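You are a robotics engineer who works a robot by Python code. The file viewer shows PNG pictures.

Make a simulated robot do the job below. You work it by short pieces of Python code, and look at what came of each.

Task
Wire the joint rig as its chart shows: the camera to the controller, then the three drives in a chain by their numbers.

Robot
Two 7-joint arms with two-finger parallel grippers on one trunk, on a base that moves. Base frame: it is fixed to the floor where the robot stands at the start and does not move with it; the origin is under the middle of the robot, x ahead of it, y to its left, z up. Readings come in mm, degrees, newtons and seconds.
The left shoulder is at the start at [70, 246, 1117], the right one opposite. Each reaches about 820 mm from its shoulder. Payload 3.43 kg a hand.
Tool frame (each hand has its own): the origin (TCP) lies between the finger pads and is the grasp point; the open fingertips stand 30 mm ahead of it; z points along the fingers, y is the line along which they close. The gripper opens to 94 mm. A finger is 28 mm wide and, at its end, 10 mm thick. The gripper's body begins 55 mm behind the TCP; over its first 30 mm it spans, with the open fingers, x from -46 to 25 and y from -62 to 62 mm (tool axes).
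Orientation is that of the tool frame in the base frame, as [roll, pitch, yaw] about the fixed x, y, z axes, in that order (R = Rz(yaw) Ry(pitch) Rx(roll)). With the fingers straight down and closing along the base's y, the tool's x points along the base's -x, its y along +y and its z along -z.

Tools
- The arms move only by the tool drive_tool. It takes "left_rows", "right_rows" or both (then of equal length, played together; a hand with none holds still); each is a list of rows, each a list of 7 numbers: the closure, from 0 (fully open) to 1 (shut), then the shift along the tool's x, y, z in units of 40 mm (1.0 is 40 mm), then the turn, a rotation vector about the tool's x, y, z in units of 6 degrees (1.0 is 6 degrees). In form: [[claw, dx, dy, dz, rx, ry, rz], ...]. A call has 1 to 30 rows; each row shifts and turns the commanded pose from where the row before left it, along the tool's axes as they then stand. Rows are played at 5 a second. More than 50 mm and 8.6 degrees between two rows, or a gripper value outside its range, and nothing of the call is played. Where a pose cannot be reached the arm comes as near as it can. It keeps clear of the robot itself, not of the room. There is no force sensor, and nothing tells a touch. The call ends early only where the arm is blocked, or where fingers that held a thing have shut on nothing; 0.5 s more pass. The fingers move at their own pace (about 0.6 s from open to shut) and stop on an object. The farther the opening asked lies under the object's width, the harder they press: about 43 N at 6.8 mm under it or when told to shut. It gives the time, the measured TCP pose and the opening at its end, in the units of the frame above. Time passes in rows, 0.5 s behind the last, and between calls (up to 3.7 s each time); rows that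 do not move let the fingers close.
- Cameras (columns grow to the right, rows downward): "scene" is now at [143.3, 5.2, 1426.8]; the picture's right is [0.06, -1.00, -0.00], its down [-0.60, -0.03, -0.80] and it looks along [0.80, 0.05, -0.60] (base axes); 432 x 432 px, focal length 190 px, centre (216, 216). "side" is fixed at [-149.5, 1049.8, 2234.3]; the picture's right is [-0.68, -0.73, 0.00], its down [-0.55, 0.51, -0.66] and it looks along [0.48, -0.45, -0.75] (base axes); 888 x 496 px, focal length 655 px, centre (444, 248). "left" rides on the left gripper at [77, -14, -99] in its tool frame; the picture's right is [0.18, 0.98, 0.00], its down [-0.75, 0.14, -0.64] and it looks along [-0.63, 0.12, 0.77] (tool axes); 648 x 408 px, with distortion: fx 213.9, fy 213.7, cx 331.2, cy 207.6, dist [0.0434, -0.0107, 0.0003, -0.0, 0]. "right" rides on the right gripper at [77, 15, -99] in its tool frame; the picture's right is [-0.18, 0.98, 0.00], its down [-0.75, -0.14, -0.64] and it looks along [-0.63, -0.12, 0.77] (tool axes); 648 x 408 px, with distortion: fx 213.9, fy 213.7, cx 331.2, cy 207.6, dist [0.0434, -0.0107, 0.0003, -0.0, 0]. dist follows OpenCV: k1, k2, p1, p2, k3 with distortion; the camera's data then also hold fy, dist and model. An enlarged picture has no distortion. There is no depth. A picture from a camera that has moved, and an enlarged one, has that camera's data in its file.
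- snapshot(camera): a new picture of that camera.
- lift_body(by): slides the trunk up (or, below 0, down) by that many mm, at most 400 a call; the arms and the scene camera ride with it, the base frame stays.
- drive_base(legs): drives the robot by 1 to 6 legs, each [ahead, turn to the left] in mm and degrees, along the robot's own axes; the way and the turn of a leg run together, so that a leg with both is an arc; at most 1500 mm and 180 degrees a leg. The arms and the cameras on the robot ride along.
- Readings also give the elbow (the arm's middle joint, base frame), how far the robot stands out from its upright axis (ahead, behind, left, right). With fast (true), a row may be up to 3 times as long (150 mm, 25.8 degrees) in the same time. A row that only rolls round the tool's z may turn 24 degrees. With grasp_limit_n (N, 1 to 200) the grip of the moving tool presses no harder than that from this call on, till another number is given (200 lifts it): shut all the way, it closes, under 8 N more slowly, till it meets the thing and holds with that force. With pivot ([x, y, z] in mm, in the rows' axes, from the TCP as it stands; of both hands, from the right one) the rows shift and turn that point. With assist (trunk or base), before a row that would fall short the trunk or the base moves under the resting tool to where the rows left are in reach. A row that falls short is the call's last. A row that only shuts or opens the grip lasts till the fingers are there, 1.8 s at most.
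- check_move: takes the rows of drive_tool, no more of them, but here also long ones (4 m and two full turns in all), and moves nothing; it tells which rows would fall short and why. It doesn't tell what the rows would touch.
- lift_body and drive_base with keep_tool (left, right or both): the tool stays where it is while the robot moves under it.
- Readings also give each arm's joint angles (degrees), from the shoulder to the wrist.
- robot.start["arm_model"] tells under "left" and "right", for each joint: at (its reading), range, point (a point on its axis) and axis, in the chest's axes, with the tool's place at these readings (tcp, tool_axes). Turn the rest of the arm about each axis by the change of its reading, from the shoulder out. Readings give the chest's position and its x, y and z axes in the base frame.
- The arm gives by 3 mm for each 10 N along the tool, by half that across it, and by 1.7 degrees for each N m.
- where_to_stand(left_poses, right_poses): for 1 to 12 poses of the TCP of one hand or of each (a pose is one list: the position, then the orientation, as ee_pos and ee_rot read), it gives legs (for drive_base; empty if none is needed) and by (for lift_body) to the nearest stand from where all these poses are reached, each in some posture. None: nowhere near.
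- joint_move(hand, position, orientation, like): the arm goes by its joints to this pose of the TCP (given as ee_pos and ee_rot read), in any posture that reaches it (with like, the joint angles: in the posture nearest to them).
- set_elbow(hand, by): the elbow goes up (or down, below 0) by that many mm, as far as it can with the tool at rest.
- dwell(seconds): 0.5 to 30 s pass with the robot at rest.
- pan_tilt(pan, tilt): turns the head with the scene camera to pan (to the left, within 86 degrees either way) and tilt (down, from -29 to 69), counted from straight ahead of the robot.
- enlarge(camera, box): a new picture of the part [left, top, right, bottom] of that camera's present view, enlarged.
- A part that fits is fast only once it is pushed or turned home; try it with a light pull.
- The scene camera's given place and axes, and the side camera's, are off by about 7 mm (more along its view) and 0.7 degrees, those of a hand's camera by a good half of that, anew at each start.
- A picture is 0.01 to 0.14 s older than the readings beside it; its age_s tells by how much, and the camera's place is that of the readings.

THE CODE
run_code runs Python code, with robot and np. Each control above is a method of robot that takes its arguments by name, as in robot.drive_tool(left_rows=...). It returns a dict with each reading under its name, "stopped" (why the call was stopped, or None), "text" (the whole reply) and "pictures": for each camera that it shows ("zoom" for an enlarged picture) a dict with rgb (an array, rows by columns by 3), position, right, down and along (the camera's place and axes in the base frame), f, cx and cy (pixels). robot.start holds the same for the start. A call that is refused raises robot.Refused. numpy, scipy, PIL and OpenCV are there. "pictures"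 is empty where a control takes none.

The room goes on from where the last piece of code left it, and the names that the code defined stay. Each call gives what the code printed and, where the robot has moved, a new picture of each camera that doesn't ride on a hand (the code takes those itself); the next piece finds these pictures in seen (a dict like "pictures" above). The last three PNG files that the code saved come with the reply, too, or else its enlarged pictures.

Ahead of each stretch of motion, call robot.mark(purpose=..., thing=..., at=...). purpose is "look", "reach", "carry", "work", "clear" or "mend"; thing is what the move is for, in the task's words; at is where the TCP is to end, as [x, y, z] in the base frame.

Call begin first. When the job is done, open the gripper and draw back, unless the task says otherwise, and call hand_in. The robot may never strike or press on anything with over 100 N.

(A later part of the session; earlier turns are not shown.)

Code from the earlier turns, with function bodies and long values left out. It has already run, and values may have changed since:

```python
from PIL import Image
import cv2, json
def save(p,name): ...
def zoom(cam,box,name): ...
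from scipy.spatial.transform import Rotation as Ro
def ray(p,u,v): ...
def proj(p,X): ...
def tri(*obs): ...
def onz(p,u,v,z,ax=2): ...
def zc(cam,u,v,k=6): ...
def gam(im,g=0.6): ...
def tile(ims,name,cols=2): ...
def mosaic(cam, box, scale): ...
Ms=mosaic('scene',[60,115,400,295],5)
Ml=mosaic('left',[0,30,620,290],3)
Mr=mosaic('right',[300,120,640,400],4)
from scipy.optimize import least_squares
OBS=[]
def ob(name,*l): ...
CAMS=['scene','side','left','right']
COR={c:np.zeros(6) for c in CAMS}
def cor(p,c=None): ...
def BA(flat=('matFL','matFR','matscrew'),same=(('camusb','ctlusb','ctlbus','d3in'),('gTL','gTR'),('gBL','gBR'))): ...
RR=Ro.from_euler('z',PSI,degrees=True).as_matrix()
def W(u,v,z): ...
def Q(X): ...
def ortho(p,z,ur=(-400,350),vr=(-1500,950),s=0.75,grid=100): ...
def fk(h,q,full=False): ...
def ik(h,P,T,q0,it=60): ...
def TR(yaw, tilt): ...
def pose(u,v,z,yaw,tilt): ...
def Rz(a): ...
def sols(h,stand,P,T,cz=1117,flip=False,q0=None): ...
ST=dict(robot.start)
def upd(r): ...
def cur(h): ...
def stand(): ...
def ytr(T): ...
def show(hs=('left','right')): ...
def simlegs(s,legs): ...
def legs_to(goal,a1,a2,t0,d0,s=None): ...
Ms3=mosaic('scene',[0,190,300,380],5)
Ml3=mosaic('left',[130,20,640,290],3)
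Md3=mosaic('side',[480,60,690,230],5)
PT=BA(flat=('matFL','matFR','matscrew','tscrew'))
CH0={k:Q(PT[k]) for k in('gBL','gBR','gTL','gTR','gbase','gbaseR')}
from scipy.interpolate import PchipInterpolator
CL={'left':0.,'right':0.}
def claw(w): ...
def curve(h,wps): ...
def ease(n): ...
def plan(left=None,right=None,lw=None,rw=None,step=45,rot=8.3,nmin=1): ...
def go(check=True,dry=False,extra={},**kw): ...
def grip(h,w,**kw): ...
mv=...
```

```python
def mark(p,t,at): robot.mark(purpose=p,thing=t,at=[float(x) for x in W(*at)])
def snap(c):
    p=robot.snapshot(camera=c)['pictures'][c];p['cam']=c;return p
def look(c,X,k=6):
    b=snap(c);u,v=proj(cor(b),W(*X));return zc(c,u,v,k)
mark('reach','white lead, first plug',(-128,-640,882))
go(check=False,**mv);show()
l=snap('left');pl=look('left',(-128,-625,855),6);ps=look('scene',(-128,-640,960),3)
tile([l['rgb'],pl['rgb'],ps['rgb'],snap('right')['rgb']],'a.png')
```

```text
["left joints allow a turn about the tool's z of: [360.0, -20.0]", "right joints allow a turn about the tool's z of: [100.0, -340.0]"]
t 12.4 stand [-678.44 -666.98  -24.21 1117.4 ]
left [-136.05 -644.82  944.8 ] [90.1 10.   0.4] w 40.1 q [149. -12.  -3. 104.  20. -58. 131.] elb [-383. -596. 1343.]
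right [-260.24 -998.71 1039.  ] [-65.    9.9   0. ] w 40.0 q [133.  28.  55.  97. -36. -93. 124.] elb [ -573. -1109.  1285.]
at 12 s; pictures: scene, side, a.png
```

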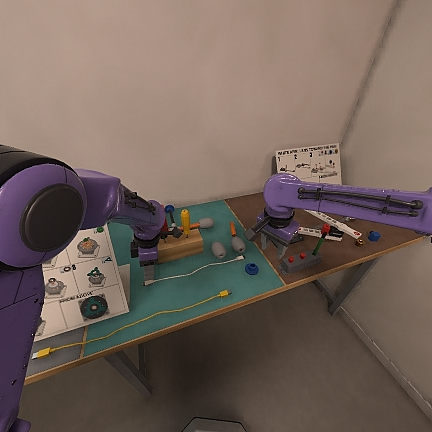

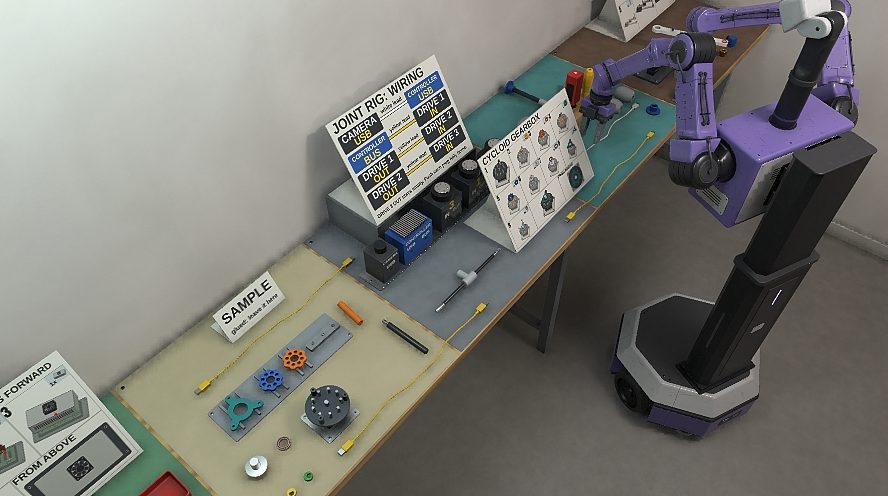

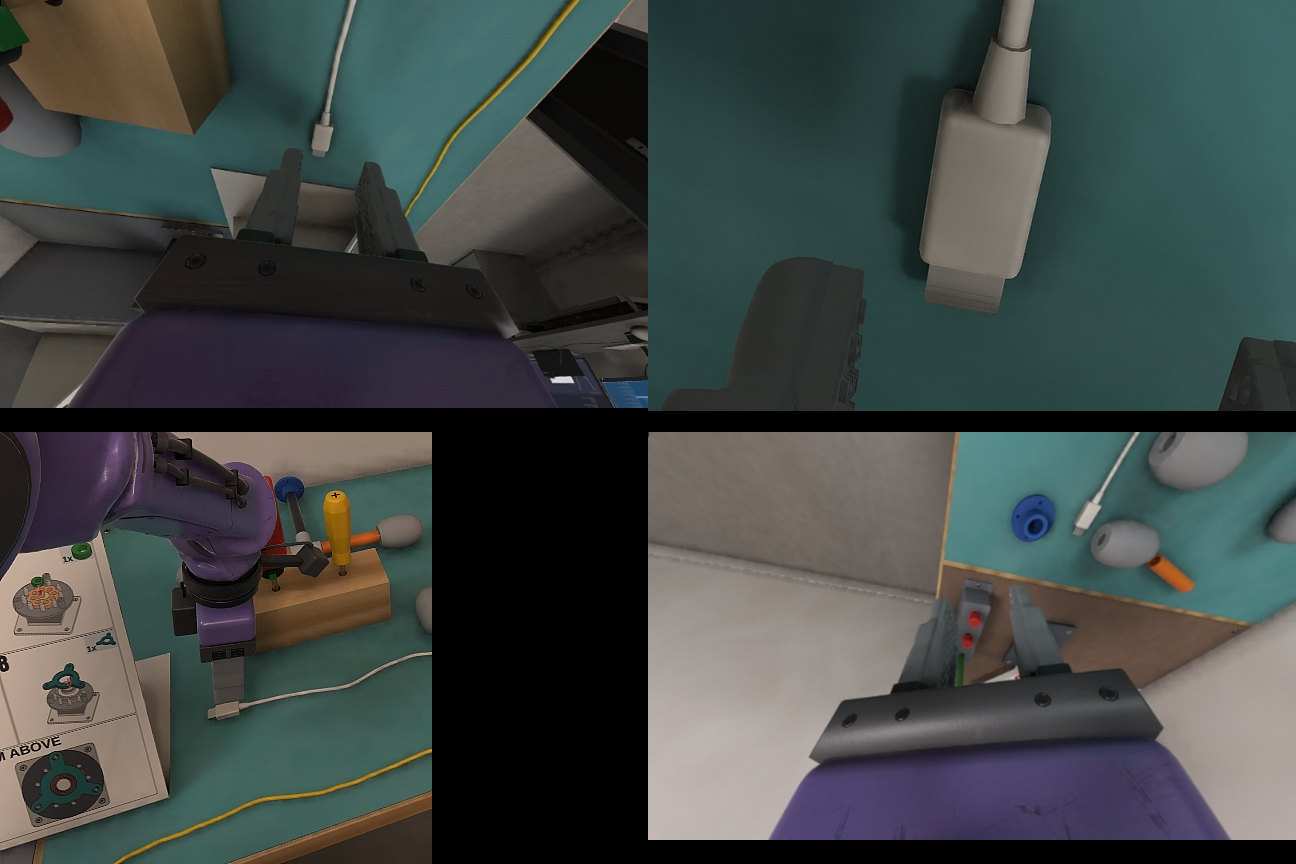

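```python
Ml4=mosaic('left',[130,60,510,320],4); Image.fromarray(gam(Ml4['rgb'],.6)).save('a.png')
Mr4=mosaic('right',[170,50,550,310],4); Image.fromarray(gam(Mr4['rgb'],.7)).save('b.png')
def camtool(h,p):
    P=np.array(ST[h+'_ee_pos']);T=Ro.from_euler('xyz',ST[h+'_ee_rot'],degrees=True).as_matrix()
    return T.T@(p['position']-P),T.T@np.array([p['right'],p['down'],p['along']]).T
with np.printoptions(precision=4):
    print(camtool('left',Ml4),camtool('right',Mr4))
```

```text
(array([ 78.3764, -13.084 , -99.2095]), array([[ 0.182 , -0.7528, -0.6327],
       [ 0.9833,  0.1406,  0.1156],
       [ 0.002 , -0.6432,  0.7657]])) (array([ 75.0082,  15.1606, -99.9849]), array([[-0.1847, -0.7559, -0.6281],
       [ 0.9828, -0.1421, -0.1181],
       [ 0.0002, -0.6391,  0.7691]]))
at 12 s; pictures: a.png, b.png
```

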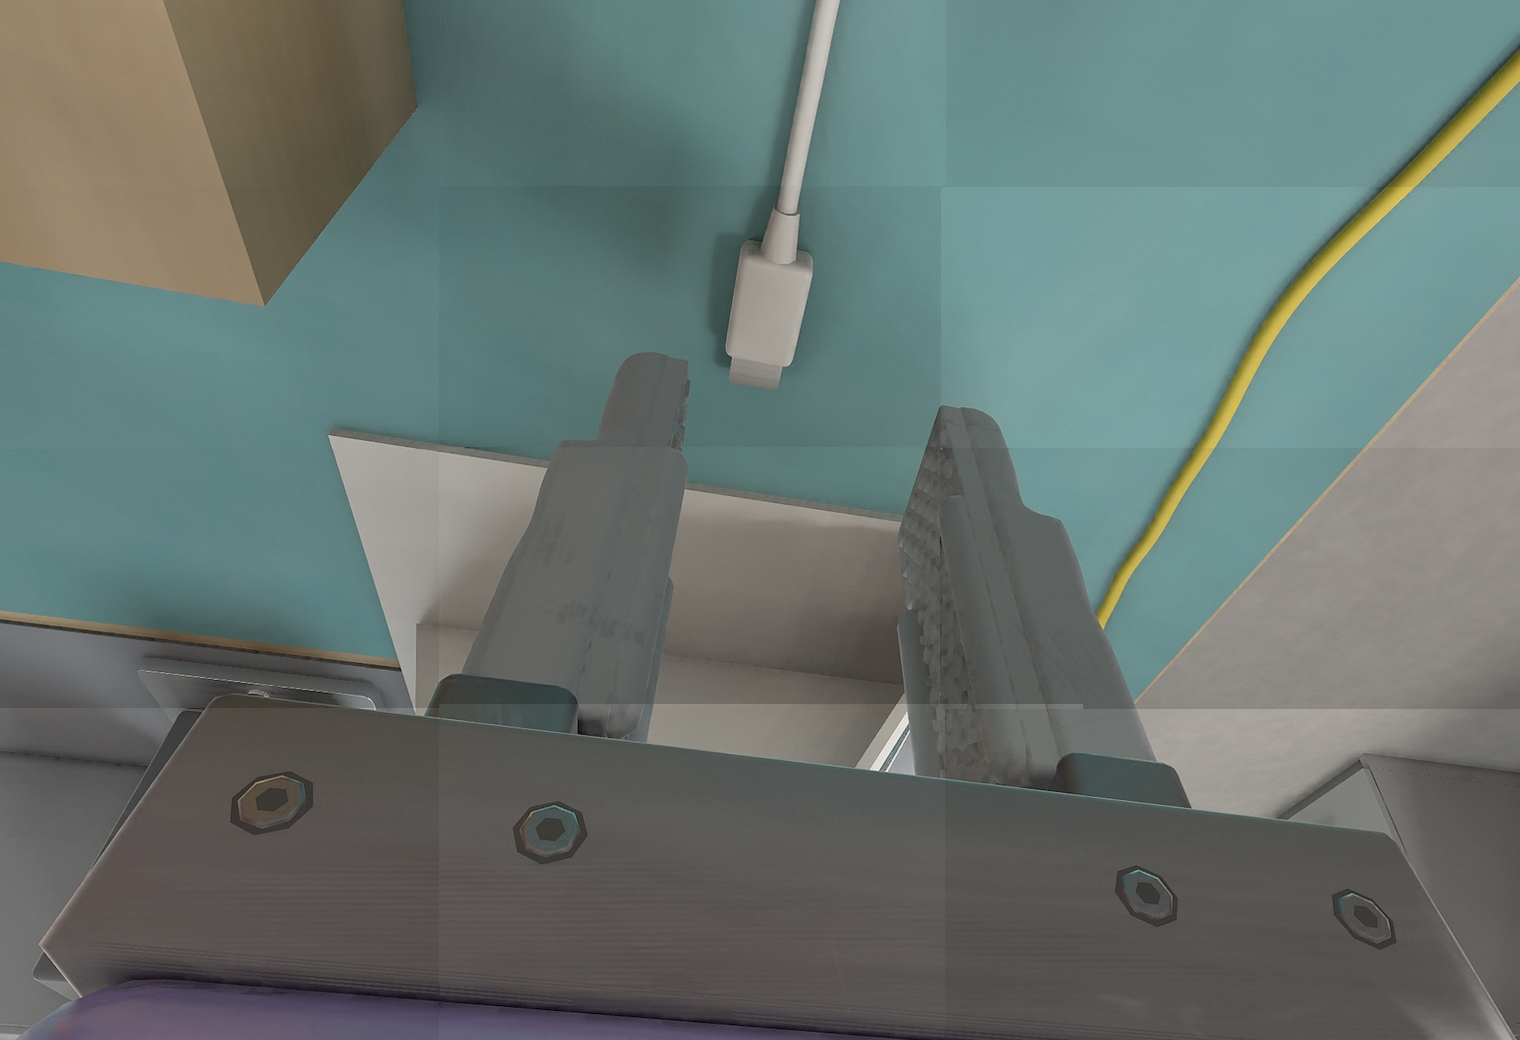

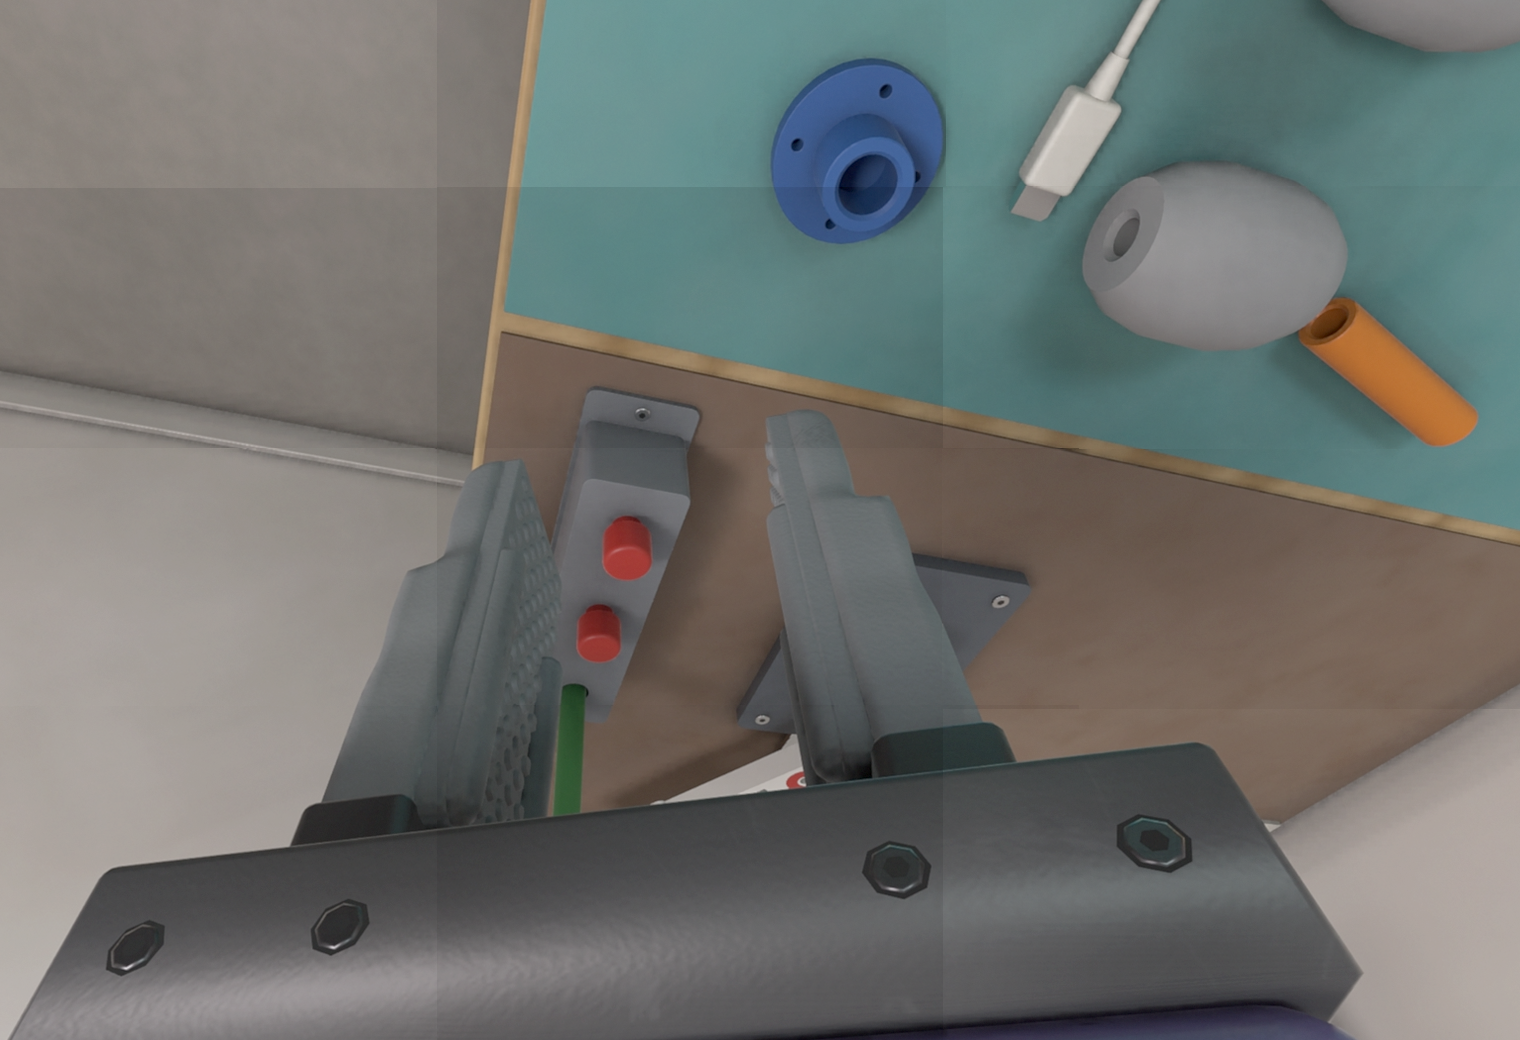

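```python
def nomcam(h):
    s=-1 if h=='left' else 1
    r=np.array([-s*.1830,.9831,0]);a=np.array([-.630,-s*.1173,.7675]);a/=np.linalg.norm(a);r-=a*(a@r);r/=np.linalg.norm(r)
    return dict(position=np.array([77,s*14.4,-99.]),right=r,down=np.cross(a,r),along=a)
def intool(p):
    q=dict(p);q.update(nomcam(p['cam']));return q
ob('gbaseR',(Ml4,329,435));ob('W1',(Ml4,769,314));ob('blkL',(Ml4,265,305),(Ms3,755,307),(Ml3,789,245));ob('blkLb',(Ml4,417,107),(Ms3,775,371),(Ml3,768,216))
ob('W2',(Mr4,1069,145));ob('lscrew2',(Mr4,1001,602));ob('tealFR',(Mr4,505,312),(Ms3,1422,476));ob('bscrew',(Mr4,642,414),(Ms3,1411,398))
ob('bar2',(Mr4,1121,234),(Ms3,1208,298),(Md3,766,188))
TOB=[(Ml4,0,-1,272,801),(Ml4,1,-1,551,831),(Ml4,1,1,1147,895),(Ml4,0,1,1364,918),(Mr4,0,-1,135,947),(Mr4,1,-1,340,926),(Mr4,1,1,897,869),(Mr4,0,1,1154,843),
 (Ml4,2,-1,39,944),(Mr4,2,1,1362,972),(Ml4,3,-1,688,360),(Ml4,3,1,940,405),(Mr4,3,-1,522,460),(Mr4,3,1,768,417),(Ml3,4,-1,386,367),(Ml3,4,1,820,446),(Mr,4,1,416,108)]
def BA2(flat=('matFL','matFR','matscrew','tscrew','tealFR','blkLb'),same=(('camusb','ctlusb','ctlbus','d3in'),('gTL','gTR'),('gBL','gBR'),('blk','blkL'),('W1','W2'))):
    names=sorted({o[0] for o in OBS});vk=lambda p:(p['cam'],tuple(np.round(p['position'])))
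    views=sorted({vk(o[1]) for o in OBS});nv=len(views)
    X0=[tri(*[(cor(p),u,v) for n,p,u,v in OBS if n==m])[0] for m in names]
    def pack(L):
        return (np.array([p['position'] for p,u,v in L]),np.array([np.array([cor(p,np.zeros(6))[k] for k in('right','down','along')]).T for p,u,v in L]),np.array([[(u-p['cx'])/p['f'],(v-p['cy'])/p['f']] for p,u,v in L]),np.array([p['f'] for p,u,v in L]),np.array([CAMS.index(p['cam']) for p,u,v in L]))
    A=pack([o[1:] for o in OBS]);B=pack([(intool(o[0]),o[3],o[4]) for o in TOB])
    ni=[names.index(o[0]) for o in OBS];vi=[views.index(vk(o[1])) for o in OBS]
    def pr(A,X,c):
        d=np.einsum('nij,ni->nj',A[1],X-A[0])-c[:,:3];d=Ro.from_rotvec(-np.radians(c[:,3:])).apply(d)
        return ((d[:,:2]/d[:,2:]-A[2])*A[3][:,None]).ravel()
    vs=np.array([[.8]*3+[.08]*3 if v[0]!='side' else [.001]*6 for v in views])
    def res(x):
        C=x[:24].reshape(4,6);V=x[24:24+6*nv].reshape(-1,6);G=x[24+6*nv:36+6*nv].reshape(4,3);X=x[36+6*nv:].reshape(-1,3)
        G=np.r_[G,[G[3]+[0,27,0]]]
        r=[pr(A,X[ni],C[A[4]]+V[vi]),pr(B,np.array([G[o[1]]*[1,o[2],1] for o in TOB]),C[B[4]]),(V/vs).ravel(),(C/np.array([5,5,9,.6,.6,.6])/np.array([1,1,.55,.55])[:,None]).ravel(),(G[3]-[13.5,20.3,30])/[.7,.4,.5],[(G[0,0]-G[1,0])/.1,(G[0,2]-G[1,2])/.1]]
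        for g in (flat,)+tuple(same):
            zs=np.array([X[names.index(n)][2] for n in g]);r.append((zs-zs.mean())/.5)
        return np.concatenate(r)
    s=least_squares(res,np.r_[np.concatenate([COR[c] for c in CAMS]),np.zeros(6*nv),[24,42,-65,24,23,-65,24,50,-75,14,20,30],np.ravel(X0)],loss='soft_l1',f_scale=2,x_scale='jac')
    for i,c in enumerate(CAMS): COR[c]=s.x[6*i:6*i+6]; print(c,COR[c])
    print('G',s.x[24+6*nv:36+6*nv]);print('views',[(v[0],s.x[24+6*i:27+6*i]) for i,v in enumerate(views)])
    r=s.fun[:2*len(OBS)].reshape(-1,2); print('rms',np.sqrt((r**2).mean()),[(OBS[i][0],OBS[i][1]['cam'],r[i]) for i in range(len(OBS)) if abs(r[i]).max()>2],'tool',s.fun[2*len(OBS):2*len(OBS)+2*len(TOB)])
    return dict(zip(names,s.x[36+6*nv:].reshape(-1,3)))
PT=BA2()
for k in ('W1','W2','ctlbus','camusb','matFL','matFR','tealFR','blkLb','gBL','gBR'): print(k,Q(PT[k]))
```

```text
scene [  0.49   3.08 -14.77  -0.39  -0.85  -1.11]
side [-3.46 -1.73 -2.95  0.61 -0.24  0.17]
left [ 0.27  0.14  2.1  -0.32  0.21 -0.22]
right [-1.34 -0.52 -2.38  0.   -0.33 -0.1 ]
G [ 24.29  38.78 -64.26  24.29  21.27 -64.26  26.82  44.51 -75.63  13.38  20.84  30.02]
views [('left', array([ 0.03,  0.16, -0.02])), ('left', array([-0.18, -0.09,  0.02])), ('left', array([-0.74,  0.33,  0.05])), ('right', array([-0.29, -0.04, -0.05])), ('right', array([-0.54, -0.32,  0.11])), ('scene', array([ 0.3 , -0.16, -0.23])), ('scene', array([-0.29,  0.23,  0.14])), ('side', array([-0., -0., -0.]))]
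rms 0.6682928626998221 [('blkL', 'scene', array([1.85, 3.75])), ('blkLb', 'scene', array([-0.16,  2.48])), ('blkLb', 'left', array([-2.9 , -0.25]))] tool [ 0.61  0.09 -0.35 -0.03 -0.3   0.03  0.18  0.41  0.13 -0.   -0.25  0.03 -0.33 -0.04  0.54 -0.46 -0.13 -0.33 -0.15  0.36 -0.17  0.49  0.31  0.06
  0.9  -1.24 -0.36  0.34 -0.51  0.35  0.8  -1.81 -0.07  0.86]
W1 [-129.75 -628.41  856.63]
W2 [-135.39 -970.82  856.42]
ctlbus [ -2.18  -0.02 893.51]
camusb [ -1.68 142.21 893.3 ]
matFL [-293.14  204.47  849.42]
matFR [-291.66 -445.73  849.37]
tealFR [ -289.35 -1065.77   849.39]
blkLb [ -55.01 -654.64  849.46]
gBL [-212.8  -146.93  855.33]
gBR [-212.   -565.8   854.99]
at 12 s; pictures: none, as the robot has not moved
```

```python
O=np.r_[PT['ctlbus'][:2],0];ZT=849.4
CH0={k:Q(PT[k]) for k in('gBL','gBR','gTL','gTR','gbase','gbaseR')}
DIM={'w':dict(Lb=24,Wb=16,Hb=8,Lt=12,Wt=12,Ht=4.5,cl=2.2,cs=.9),'y':dict(Lb=26,Wb=16,Hb=11,Lt=13,Wt=12,Ht=7,cl=2.2,cs=.9)}
def plug_edges(k):
    d=DIM[k];E=[]
    def ring(x,w,h): return [np.array([x,a*w/2,b*h/2]) for a,b in((1,1),(-1,1),(-1,-1),(1,-1))]
    r0,r1,r2,r3,r4=ring(-d['Lb'],d['Wb'],d['Hb']),ring(0,d['Wb'],d['Hb']),ring(0,d['Wt'],d['Ht']),ring(d['Lt']-d['cl'],d['Wt'],d['Ht']),ring(d['Lt'],d['Wt']-2*d['cs'],d['Ht']-2*d['cs'])
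    for r in (r0,): E+=[(r[i],r[(i+1)%4]) for i in range(4)]
    for r in (r1,r3,r4): E+=[(r[0],r[1])]
    for a,b in((r0,r1),(r2,r3),(r3,r4)): E+=[(a[i],b[i]) for i in range(2)]
    return E
def draw(p,segs,s=2,g=.7,col=(255,0,0),im=None):
    if im is None: im=cv2.resize(gam(p['rgb'],g),None,fx=s,fy=s,interpolation=cv2.INTER_CUBIC)
    for a,b in segs:
        A,B=[(proj(p,x)+.5)*s-.5 for x in(a,b)];n=max(2,int(np.linalg.norm(B-A)/7))
        for t in np.linspace(0,1,n): cv2.circle(im,tuple(int(round(16*c)) for c in A+(B-A)*t),14,col,-1,cv2.LINE_AA,4)
    return im
def tabplug(k,u,v,yaw):
    return [tuple(W(*(np.array([u,v,ZT+DIM[k]['Hb']/2])+Rz(yaw)@x)) for x in e) for e in plug_edges(k)]
for uv in [(278,295),(353,306)]: print(Q(onz(cor(pl),*uv,ZT+6.2)))
for uv in [(270,263),(371,280),(296,108),(405,126)]: print(Q(onz(cor(pl),*uv,ZT+7.5)))
Image.fromarray(draw(cor(pl),tabplug('w',-127,-616.5,90))).save('a.png')
```

```text
[-121.64 -608.95  855.6 ]
[-133.84 -609.33  855.6 ]
[-119.67 -615.66  856.9 ]
[-135.7  -615.81  856.9 ]
[-120.28 -642.04  856.9 ]
[-135.86 -642.48  856.9 ]
at 12 s; pictures: a.png
```

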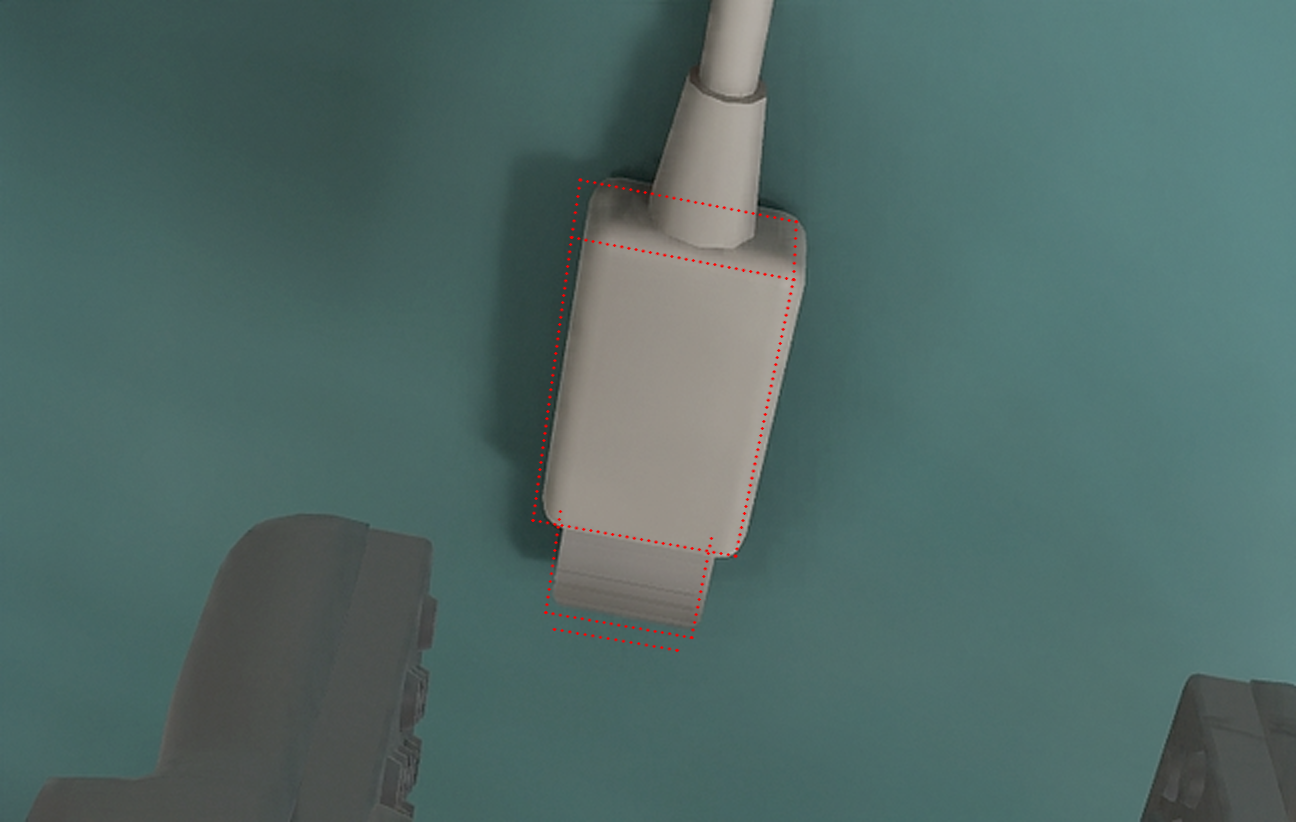

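```python
DIM['w'].update(Lb=25.5,Lt=9.5)
def curE(h):
    return Q(ST[h+'_ee_pos']),RR.T@Ro.from_euler('xyz',ST[h+'_ee_rot'],degrees=True).as_matrix()
def toolof(p):
    n=nomcam(p['cam']);Rn=np.array([n['right'],n['down'],n['along']]).T;q=cor(p,np.zeros(6));Rc=np.array([q['right'],q['down'],q['along']]).T
    T=Rc@Rn.T;return Q(p['position']-T@n['position']),RR.T@T
_C={}
def cur(h):
    if _C.get(h,(None,))[0]!=ST['time']: _C[h]=(ST['time'],toolof(snap(h)))
    return _C[h][1]
def show(hs=('left','right')):
    print('t',ST['time'],'stand',stand())
    for h in hs:
        P,T=cur(h);print(h,P,ytr(T),'ee',curE(h)[0],'w',ST[h+'_gripper_width'],'q',np.round(ST[h+'_joint angles']),'elb',np.round(Q(ST[h+'_elbow'])))
def gpose(u,v,yaw,back=22,dz=33): return np.array([u,v,ZT+dz])+Rz(yaw)@[-back,0,0],TR(yaw,10)
show()
g=gpose(-127.7,-616,89.5)
go(left=[g],lw=30,step=25);show(['left'])
pl=look('left',(-128,-625,855),4);ps=look('scene',(-128,-630,860),12)
tile([draw(cor(pl),tabplug('w',-127.7,-616,89.5),s=1.5),cv2.resize(gam(ps['rgb']),None,fx=1.4,fy=1.4)],'a.png')
```

```text
t 12.4 stand [-676.26 -666.96  -24.21 1117.4 ]
left [-134.96 -645.91  945.06] [90.04 10.18  0.33] ee [-133.87 -644.8   944.8 ] w 40.1 q [149. -12.  -3. 104.  20. -58. 131.] elb [-381. -596. 1343.]
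right [-256.8  -999.83 1040.08] [-65.1    9.76   0.04] ee [-258.06 -998.69 1039.  ] w 40.0 q [133.  28.  55.  97. -36. -93. 124.] elb [ -571. -1109.  1285.]
["left joints allow a turn about the tool's z of: [360.0, -20.0]"]
t 13.7 stand [-676.46 -666.94  -24.21 1117.5 ]
left [-127.08 -637.3   882.65] [89.44  9.79 -0.34] ee [-127.51 -636.47  882.8 ] w 30.0 q [140. -12.  -4. 104.  17. -48. 126.] elb [-347. -606. 1314.]
at 14 s; pictures: scene, side, a.png
```

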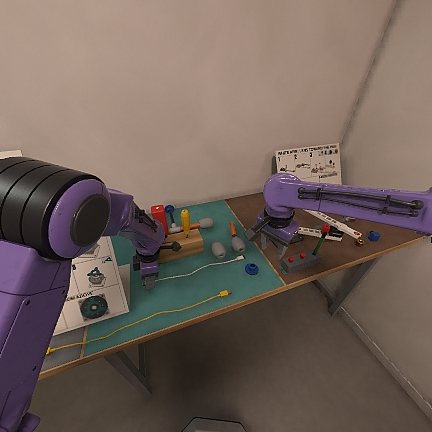

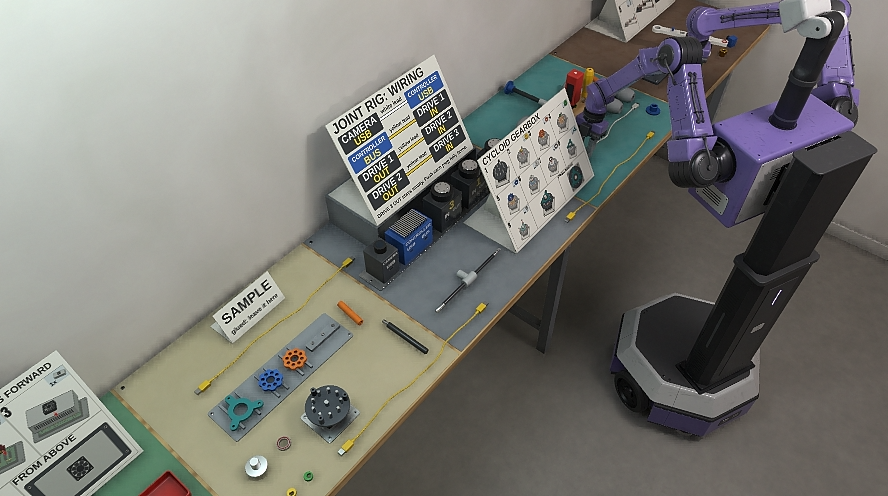

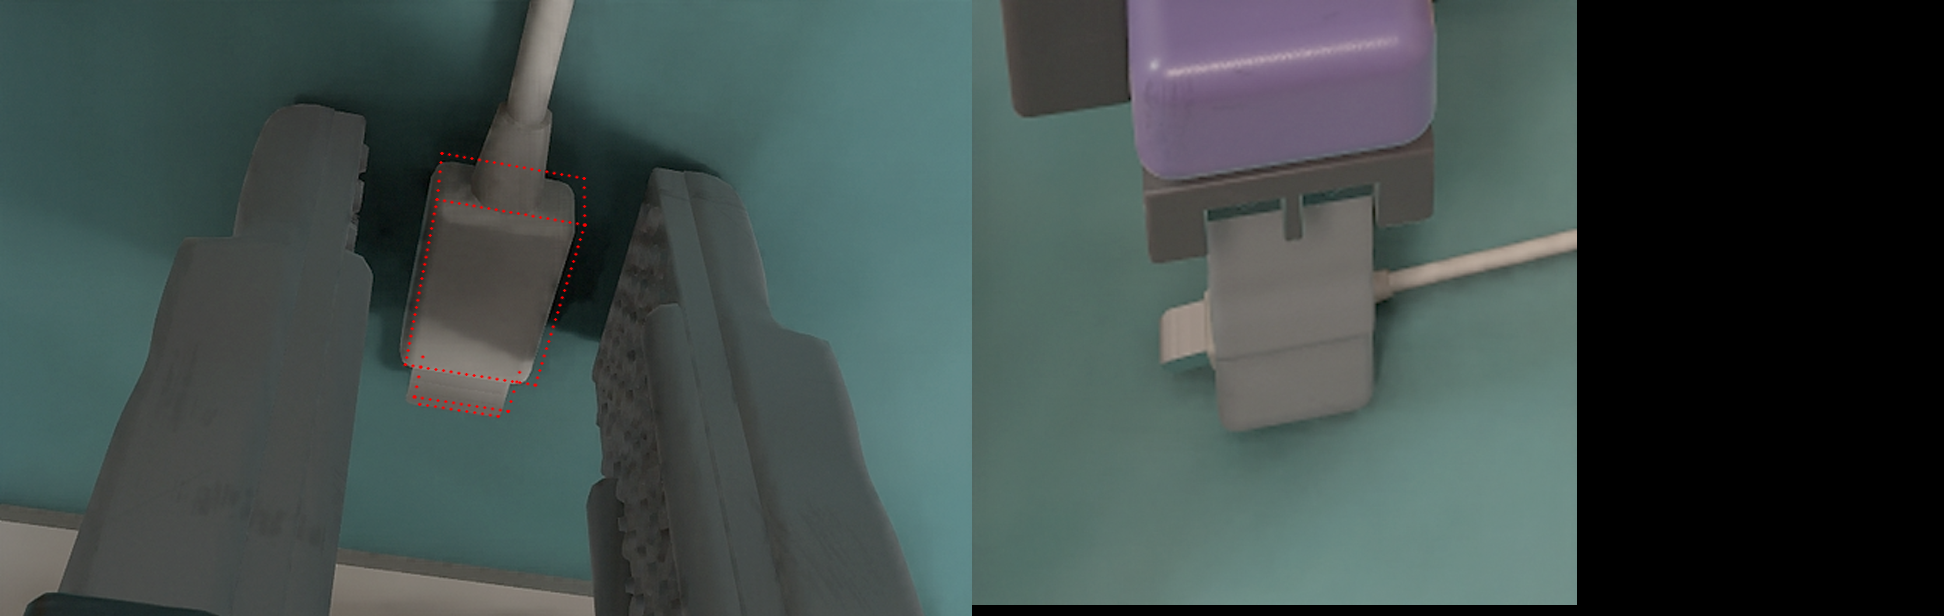

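```python
grip('left',0)
def inhand(h,k=6):
    b=intool(snap(h));u,v=proj(cor(b),[-10,0,25]);return zc(h,u,v,k)
h0=inhand('left')
mark('carry','white lead',(-305,-575,945))
go(left=[((-160,-640,925),TR(88,10)),((-270,-625,945),TR(85,10)),((-310,-575,945),TR(82,10))],right=[((-190,-900,985),TR(-70,10))],step=30)
show()
h1=inhand('left')
tile([gam(h0['rgb']),gam(h1['rgb']),snap('right')['rgb'],look('scene',(-200,-750,900),2)['rgb']],'a.png')
```

```text
left width 14.5
11 rows CHECK: left hand would fall short: row 11 (row 11: joint 1, 4, 7 at its end (1 is at the shoulder); short by 10.0 mm and 1.0 degrees; the last pose is in reach with the trunk moved by -100.0 mm; with assist the robot looks for a place from which the rows are in reach)
t 14.2 stand [-676.94 -665.97  -24.21 1117.7 ]
left [-128.   -636.67  882.4 ] [89.5   9.78 -0.11] ee [-128.39 -636.25  881.7 ] w 14.5 q [140. -12.  -4. 104.  17. -48. 126.] elb [-349. -604. 1315.]
right [-258.   -998.   1040.86] [-65.01   9.8   -0.03] ee [-257.9  -999.01 1039.6 ] w 40.0 q [133.  28.  55.  97. -36. -93. 124.] elb [ -571. -1109.  1285.]
at 14 s; pictures: scene, side, a.png
```

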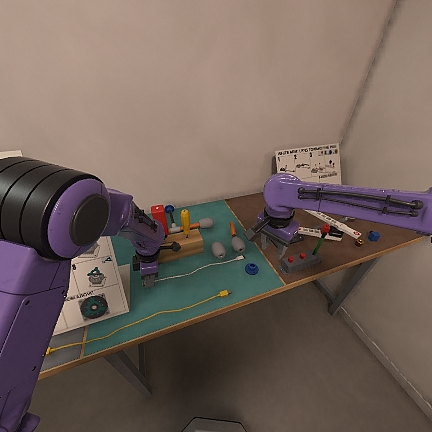

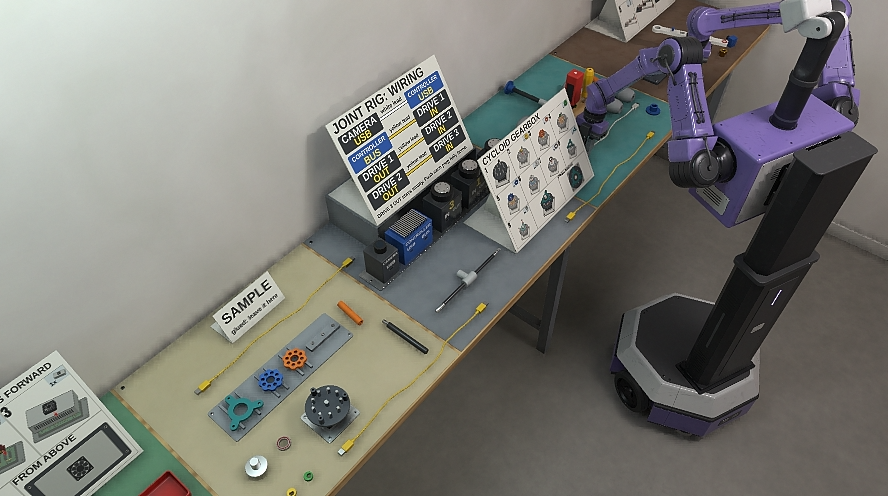

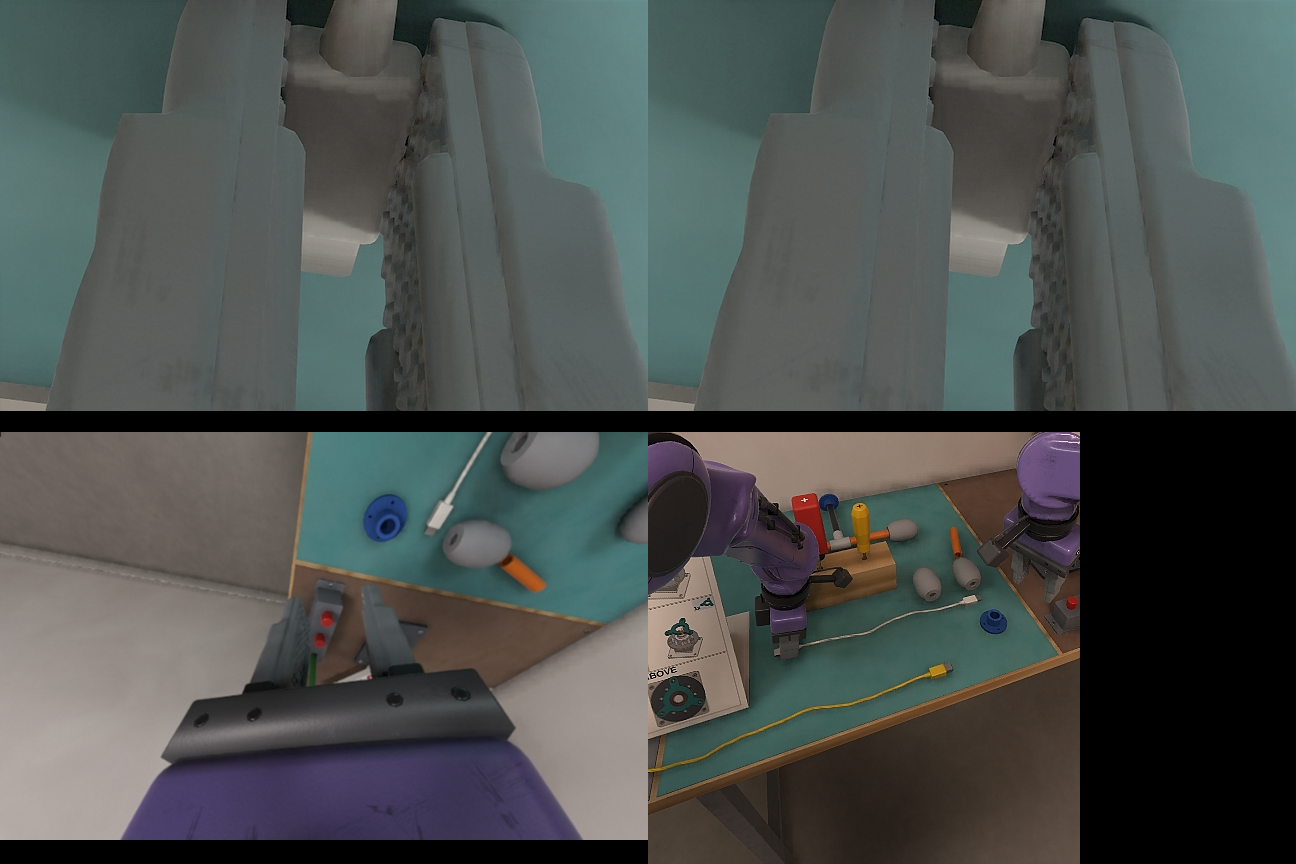

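```python
mark('carry','white lead',(-240,-540,945))
go(left=[((-155,-640,922),TR(88,10)),((-225,-620,945),TR(82,10)),((-240,-540,945),TR(72,10))],right=[((-185,-890,975),TR(-72,10))],step=30)
show()
h1=inhand('left')
tile([gam(h0['rgb']),gam(h1['rgb']),snap('right')['rgb'],look('scene',(-200,-750,900),2)['rgb']],'a.png')
```

```text
["left joints allow a turn about the tool's z of: [270.0, -30.0]", "right joints allow a turn about the tool's z of: [60.0, -350.0]"]
t 16.8 stand [-677.84 -667.46  -24.21 1116.8 ]
left [-239.71 -543.21  945.6 ] [72.28 10.13  0.03] ee [-238.68 -541.13  945.5 ] w 14.5 q [170. -11.  -6. 138.  14. -39. 100.] elb [-462. -552. 1390.]
right [-183.53 -892.04  975.09] [-71.93  10.42  -0.14] ee [-185.8  -892.61  975.5 ] w 40.0 q [122.   3.  56.  78. -35. -88. 134.] elb [ -475. -1020.  1253.]
at 17 s; pictures: scene, side, a.png
```

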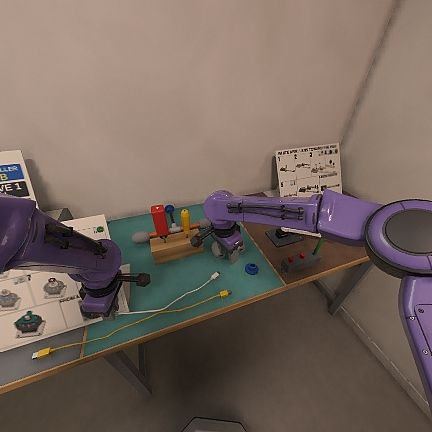

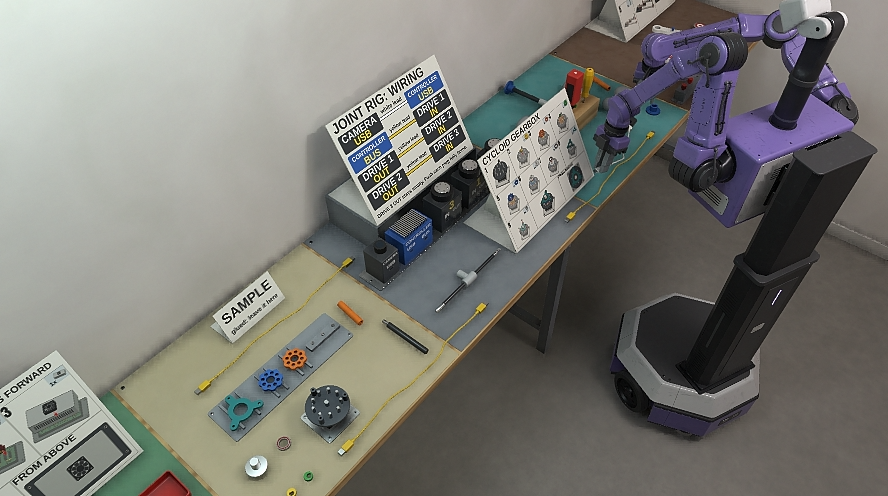

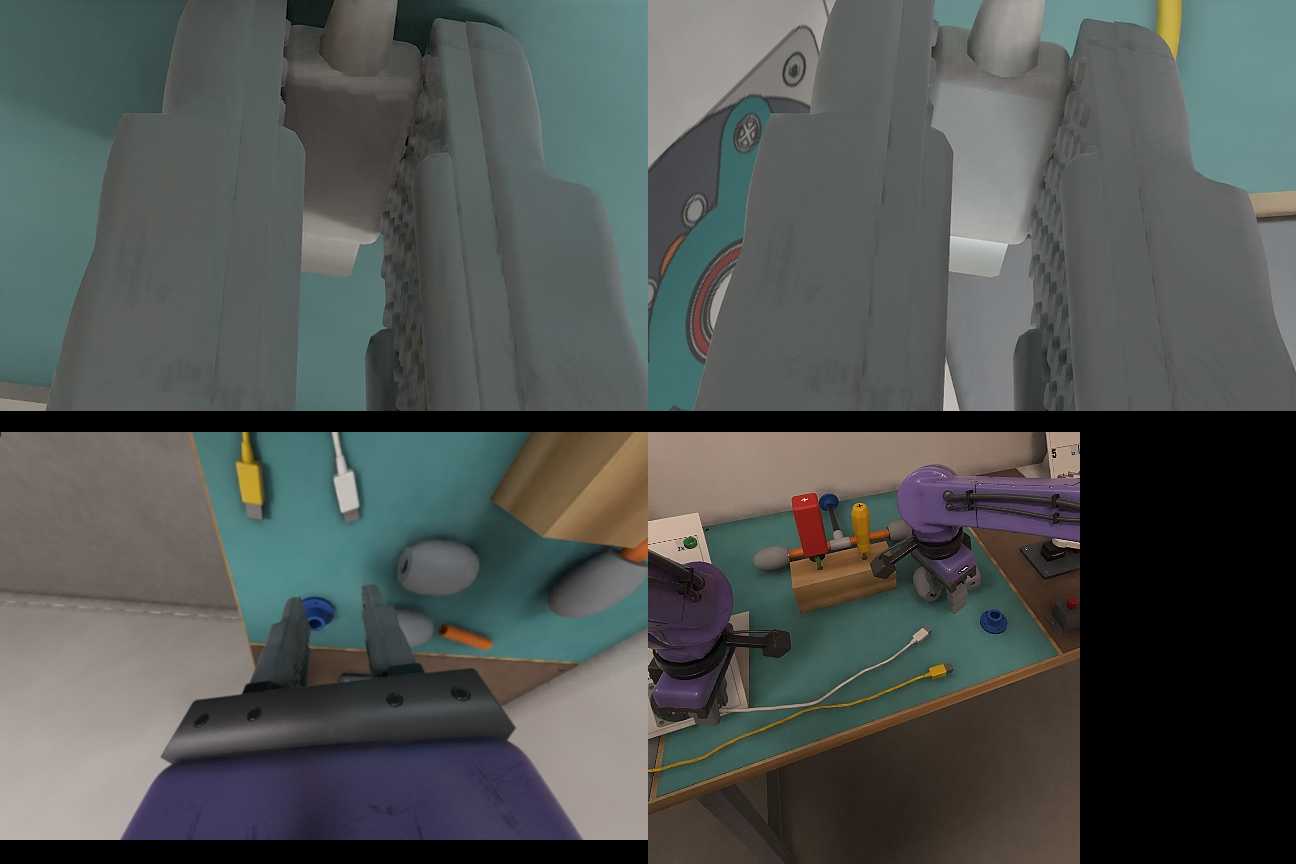

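```python
from scipy.optimize import minimize
from scipy.ndimage import map_coordinates
def projN(p,X):
    d=np.asarray(X)-p['position'];a=d@p['along'];return np.stack([p['cx']+p['f']*(d@p['right'])/a,p['cy']+p['f']*(d@p['down'])/a],-1)
_sp=np.random.RandomState(0).randn(400,3);_sp/=np.linalg.norm(_sp,axis=1)[:,None]
def bodypts(k,r=1.5):
    d=DIM[k];return np.sign(_sp)*(np.array([d['Lb'],d['Wb'],d['Hb']])/2-r)+r*_sp-[d['Lb']/2,0,0]
def conepts(k):
    t=np.linspace(0,6.28,24);L=DIM[k]['Lb'];return np.r_[np.c_[-L+0*t,3.6*np.cos(t),3.6*np.sin(t)],np.c_[-L-10+0*t,2.4*np.cos(t),2.4*np.sin(t)]]
def feat(p,k):
    im=p['rgb'].astype(float)
    if k=='y': f=(np.minimum(im[...,0],im[...,1])-im[...,2])/(im.max(2)+10);return np.clip((f-.3)/.15,0,1)
    f=im[...,0]/(im[...,1]+1);return np.clip((f-.72)/.15,0,1)
def fittab(p,k,x0):
    q=cor(p);F=2*feat(p,k)-1;B=[bodypts(k),conepts(k)]
    if k=='w': d=DIM[k];B.append(np.array([[x,a*(d['Wt']/2-c),b*(d['Ht']/2-c)] for x,c in((0,0),(d['Lt']-d['cl'],0),(d['Lt'],d['cs'])) for a in(1,-1) for b in (1,-1)]))
    def cost(x):
        m=np.zeros(F.shape,np.uint8)
        for b in B:
            X=O+(np.array([x[0],x[1],ZT+DIM[k]['Hb']/2])+b@Rz(x[2]).T)@RR.T
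            cv2.fillConvexPoly(m,cv2.convexHull((projN(q,X)*16).astype(np.int32)),255,cv2.LINE_8,4)
        return -(F*m).sum()/255
    x=np.array(x0,float)
    for s in (5,2,.7): x=minimize(cost,x,method='Nelder-Mead',options=dict(initial_simplex=np.r_[[x],x+np.diag([s,s,2*s])],xatol=.03,fatol=1)).x
    return x
pr=zc('right',346,65,5);c=Q(onz(cor(snap('right')),350,78,ZT+8));print(c)
x=fittab(pr,'w',[c[0],c[1],-72]);print(x)
ps=look('scene',c,8);print(fittab(ps,'w',x))
Image.fromarray(draw(cor(pr),tabplug('w',*x),s=1.5)).save('a.png')
```

```text
[-170.11 -863.9   857.4 ]
[-169.88 -864.    -65.98]
[-170.76 -863.9   -65.19]
at 17 s; pictures: a.png
```

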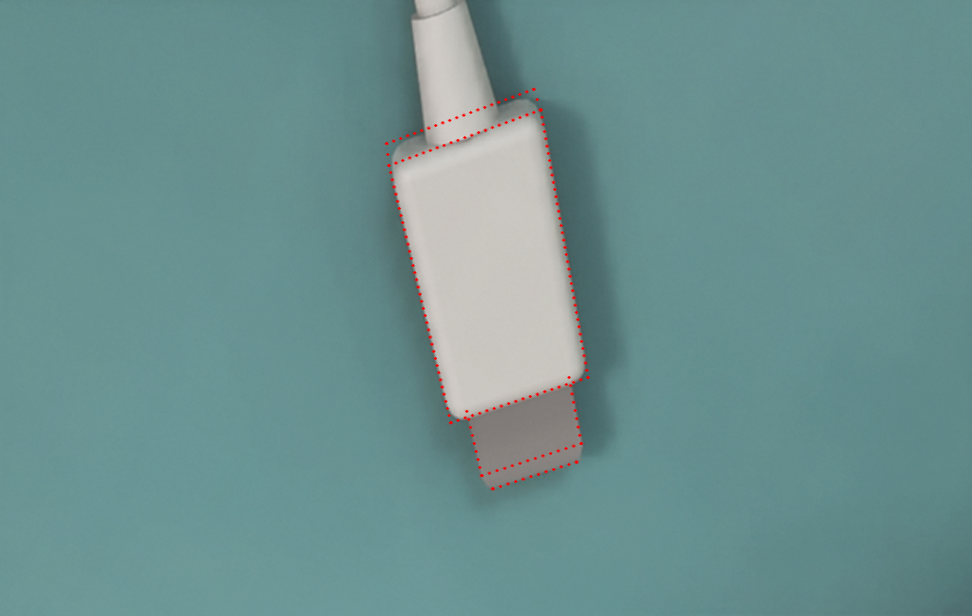

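```python
DIM['w'].update(Lb=25,Hb=8.6)
g=gpose(*x);mark('reach','white lead, second plug',g[0])
ok=go(right=[(g[0]+[0,-3,35],g[1]),g],rw=30,step=30);show(['right'])
pr=look('right',(x[0],x[1]+10,855),4)
x2=fittab(pr,'w',x);print(x2,gpose(*x2)[0]-cur('right')[0])
ps=look('scene',(x[0],x[1]+10,860),12)
tile([draw(cor(pr),tabplug('w',*x2),s=1.2),gam(ps['rgb'])],'a.png')
```

```text
["right joints allow a turn about the tool's z of: [50.0, -320.0]"]
t 18.6 stand [-676.82 -666.59  -24.21 1116.9 ]
right [-180.42 -843.5   884.36] [-66.18   9.99  -0.04] ee [-180.74 -843.35  881.6 ] w 30.3 q [111.  -4.  54.  75. -44. -78. 132.] elb [-446. -991. 1206.]
[-170.98 -865.56  -66.09] [ 0.52 -1.95 -1.96]
at 19 s; pictures: scene, side, a.png
```

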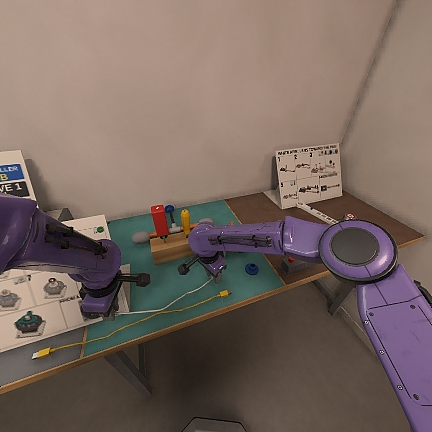

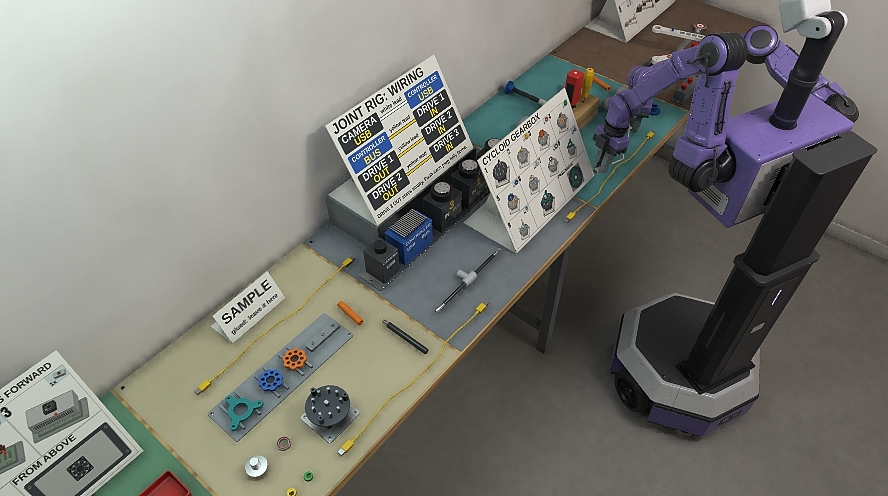

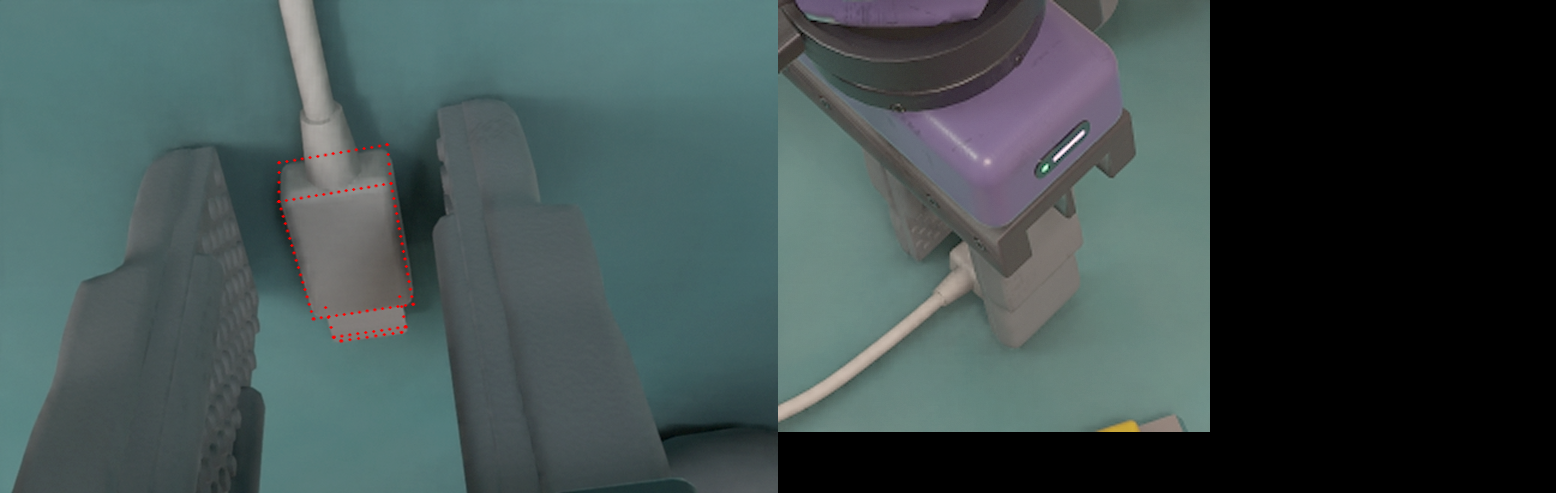

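```python
grip('right',0);hr0=inhand('right')
def RB(x,y,z,yaw=0,tilt=10):
    s=stand();return np.array([s[0],s[1],0])+Rz(s[2])@[x,y,z],TR(s[2]+yaw,tilt)
mark('carry','white lead',(-60,142,923))
print(RB(410,135,1100)[0],RB(410,-85,1100)[0])
go(left=[((-240,-600,1000),TR(55,10)),RB(410,135,1100,5)],right=[(cur('right')[0]+[-10,0,70],TR(-62,10)),RB(410,-85,1100,-5)])
show();hr1=inhand('right')
tile([gam(hr0['rgb']),gam(hr1['rgb'])],'a.png')
```

```text
right width 15.0
[-247.53 -711.71 1100.  ] [-337.76 -912.36 1100.  ]
13 rows CHECK: left hand would fall short: row 1, 2, 3, 4, 5, 6, 7, 8, 9, 10, 11, 12 (row 1: the arm would meet the robot's body; short by 9.0 mm and 2.0 degrees; another posture of the arm reaches the last pose; with assist the robot looks for a place from which the rows are in reach)
t 19.1 stand [-676.83 -666.69  -24.21 1116.9 ]
left [-239.23 -542.97  945.4 ] [72.27 10.13  0.07] ee [-238.24 -541.59  943.4 ] w 14.5 q [169. -11.  -6. 138.  14. -39. 100.] elb [-463. -554. 1392.]
right [-180.38 -843.64  884.39] [-66.19  10.    -0.06] ee [-180.65 -843.46  881.6 ] w 15.0 q [111.  -4.  54.  74. -44. -78. 132.] elb [-446. -991. 1206.]
at 19 s; pictures: scene, side, a.png
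```

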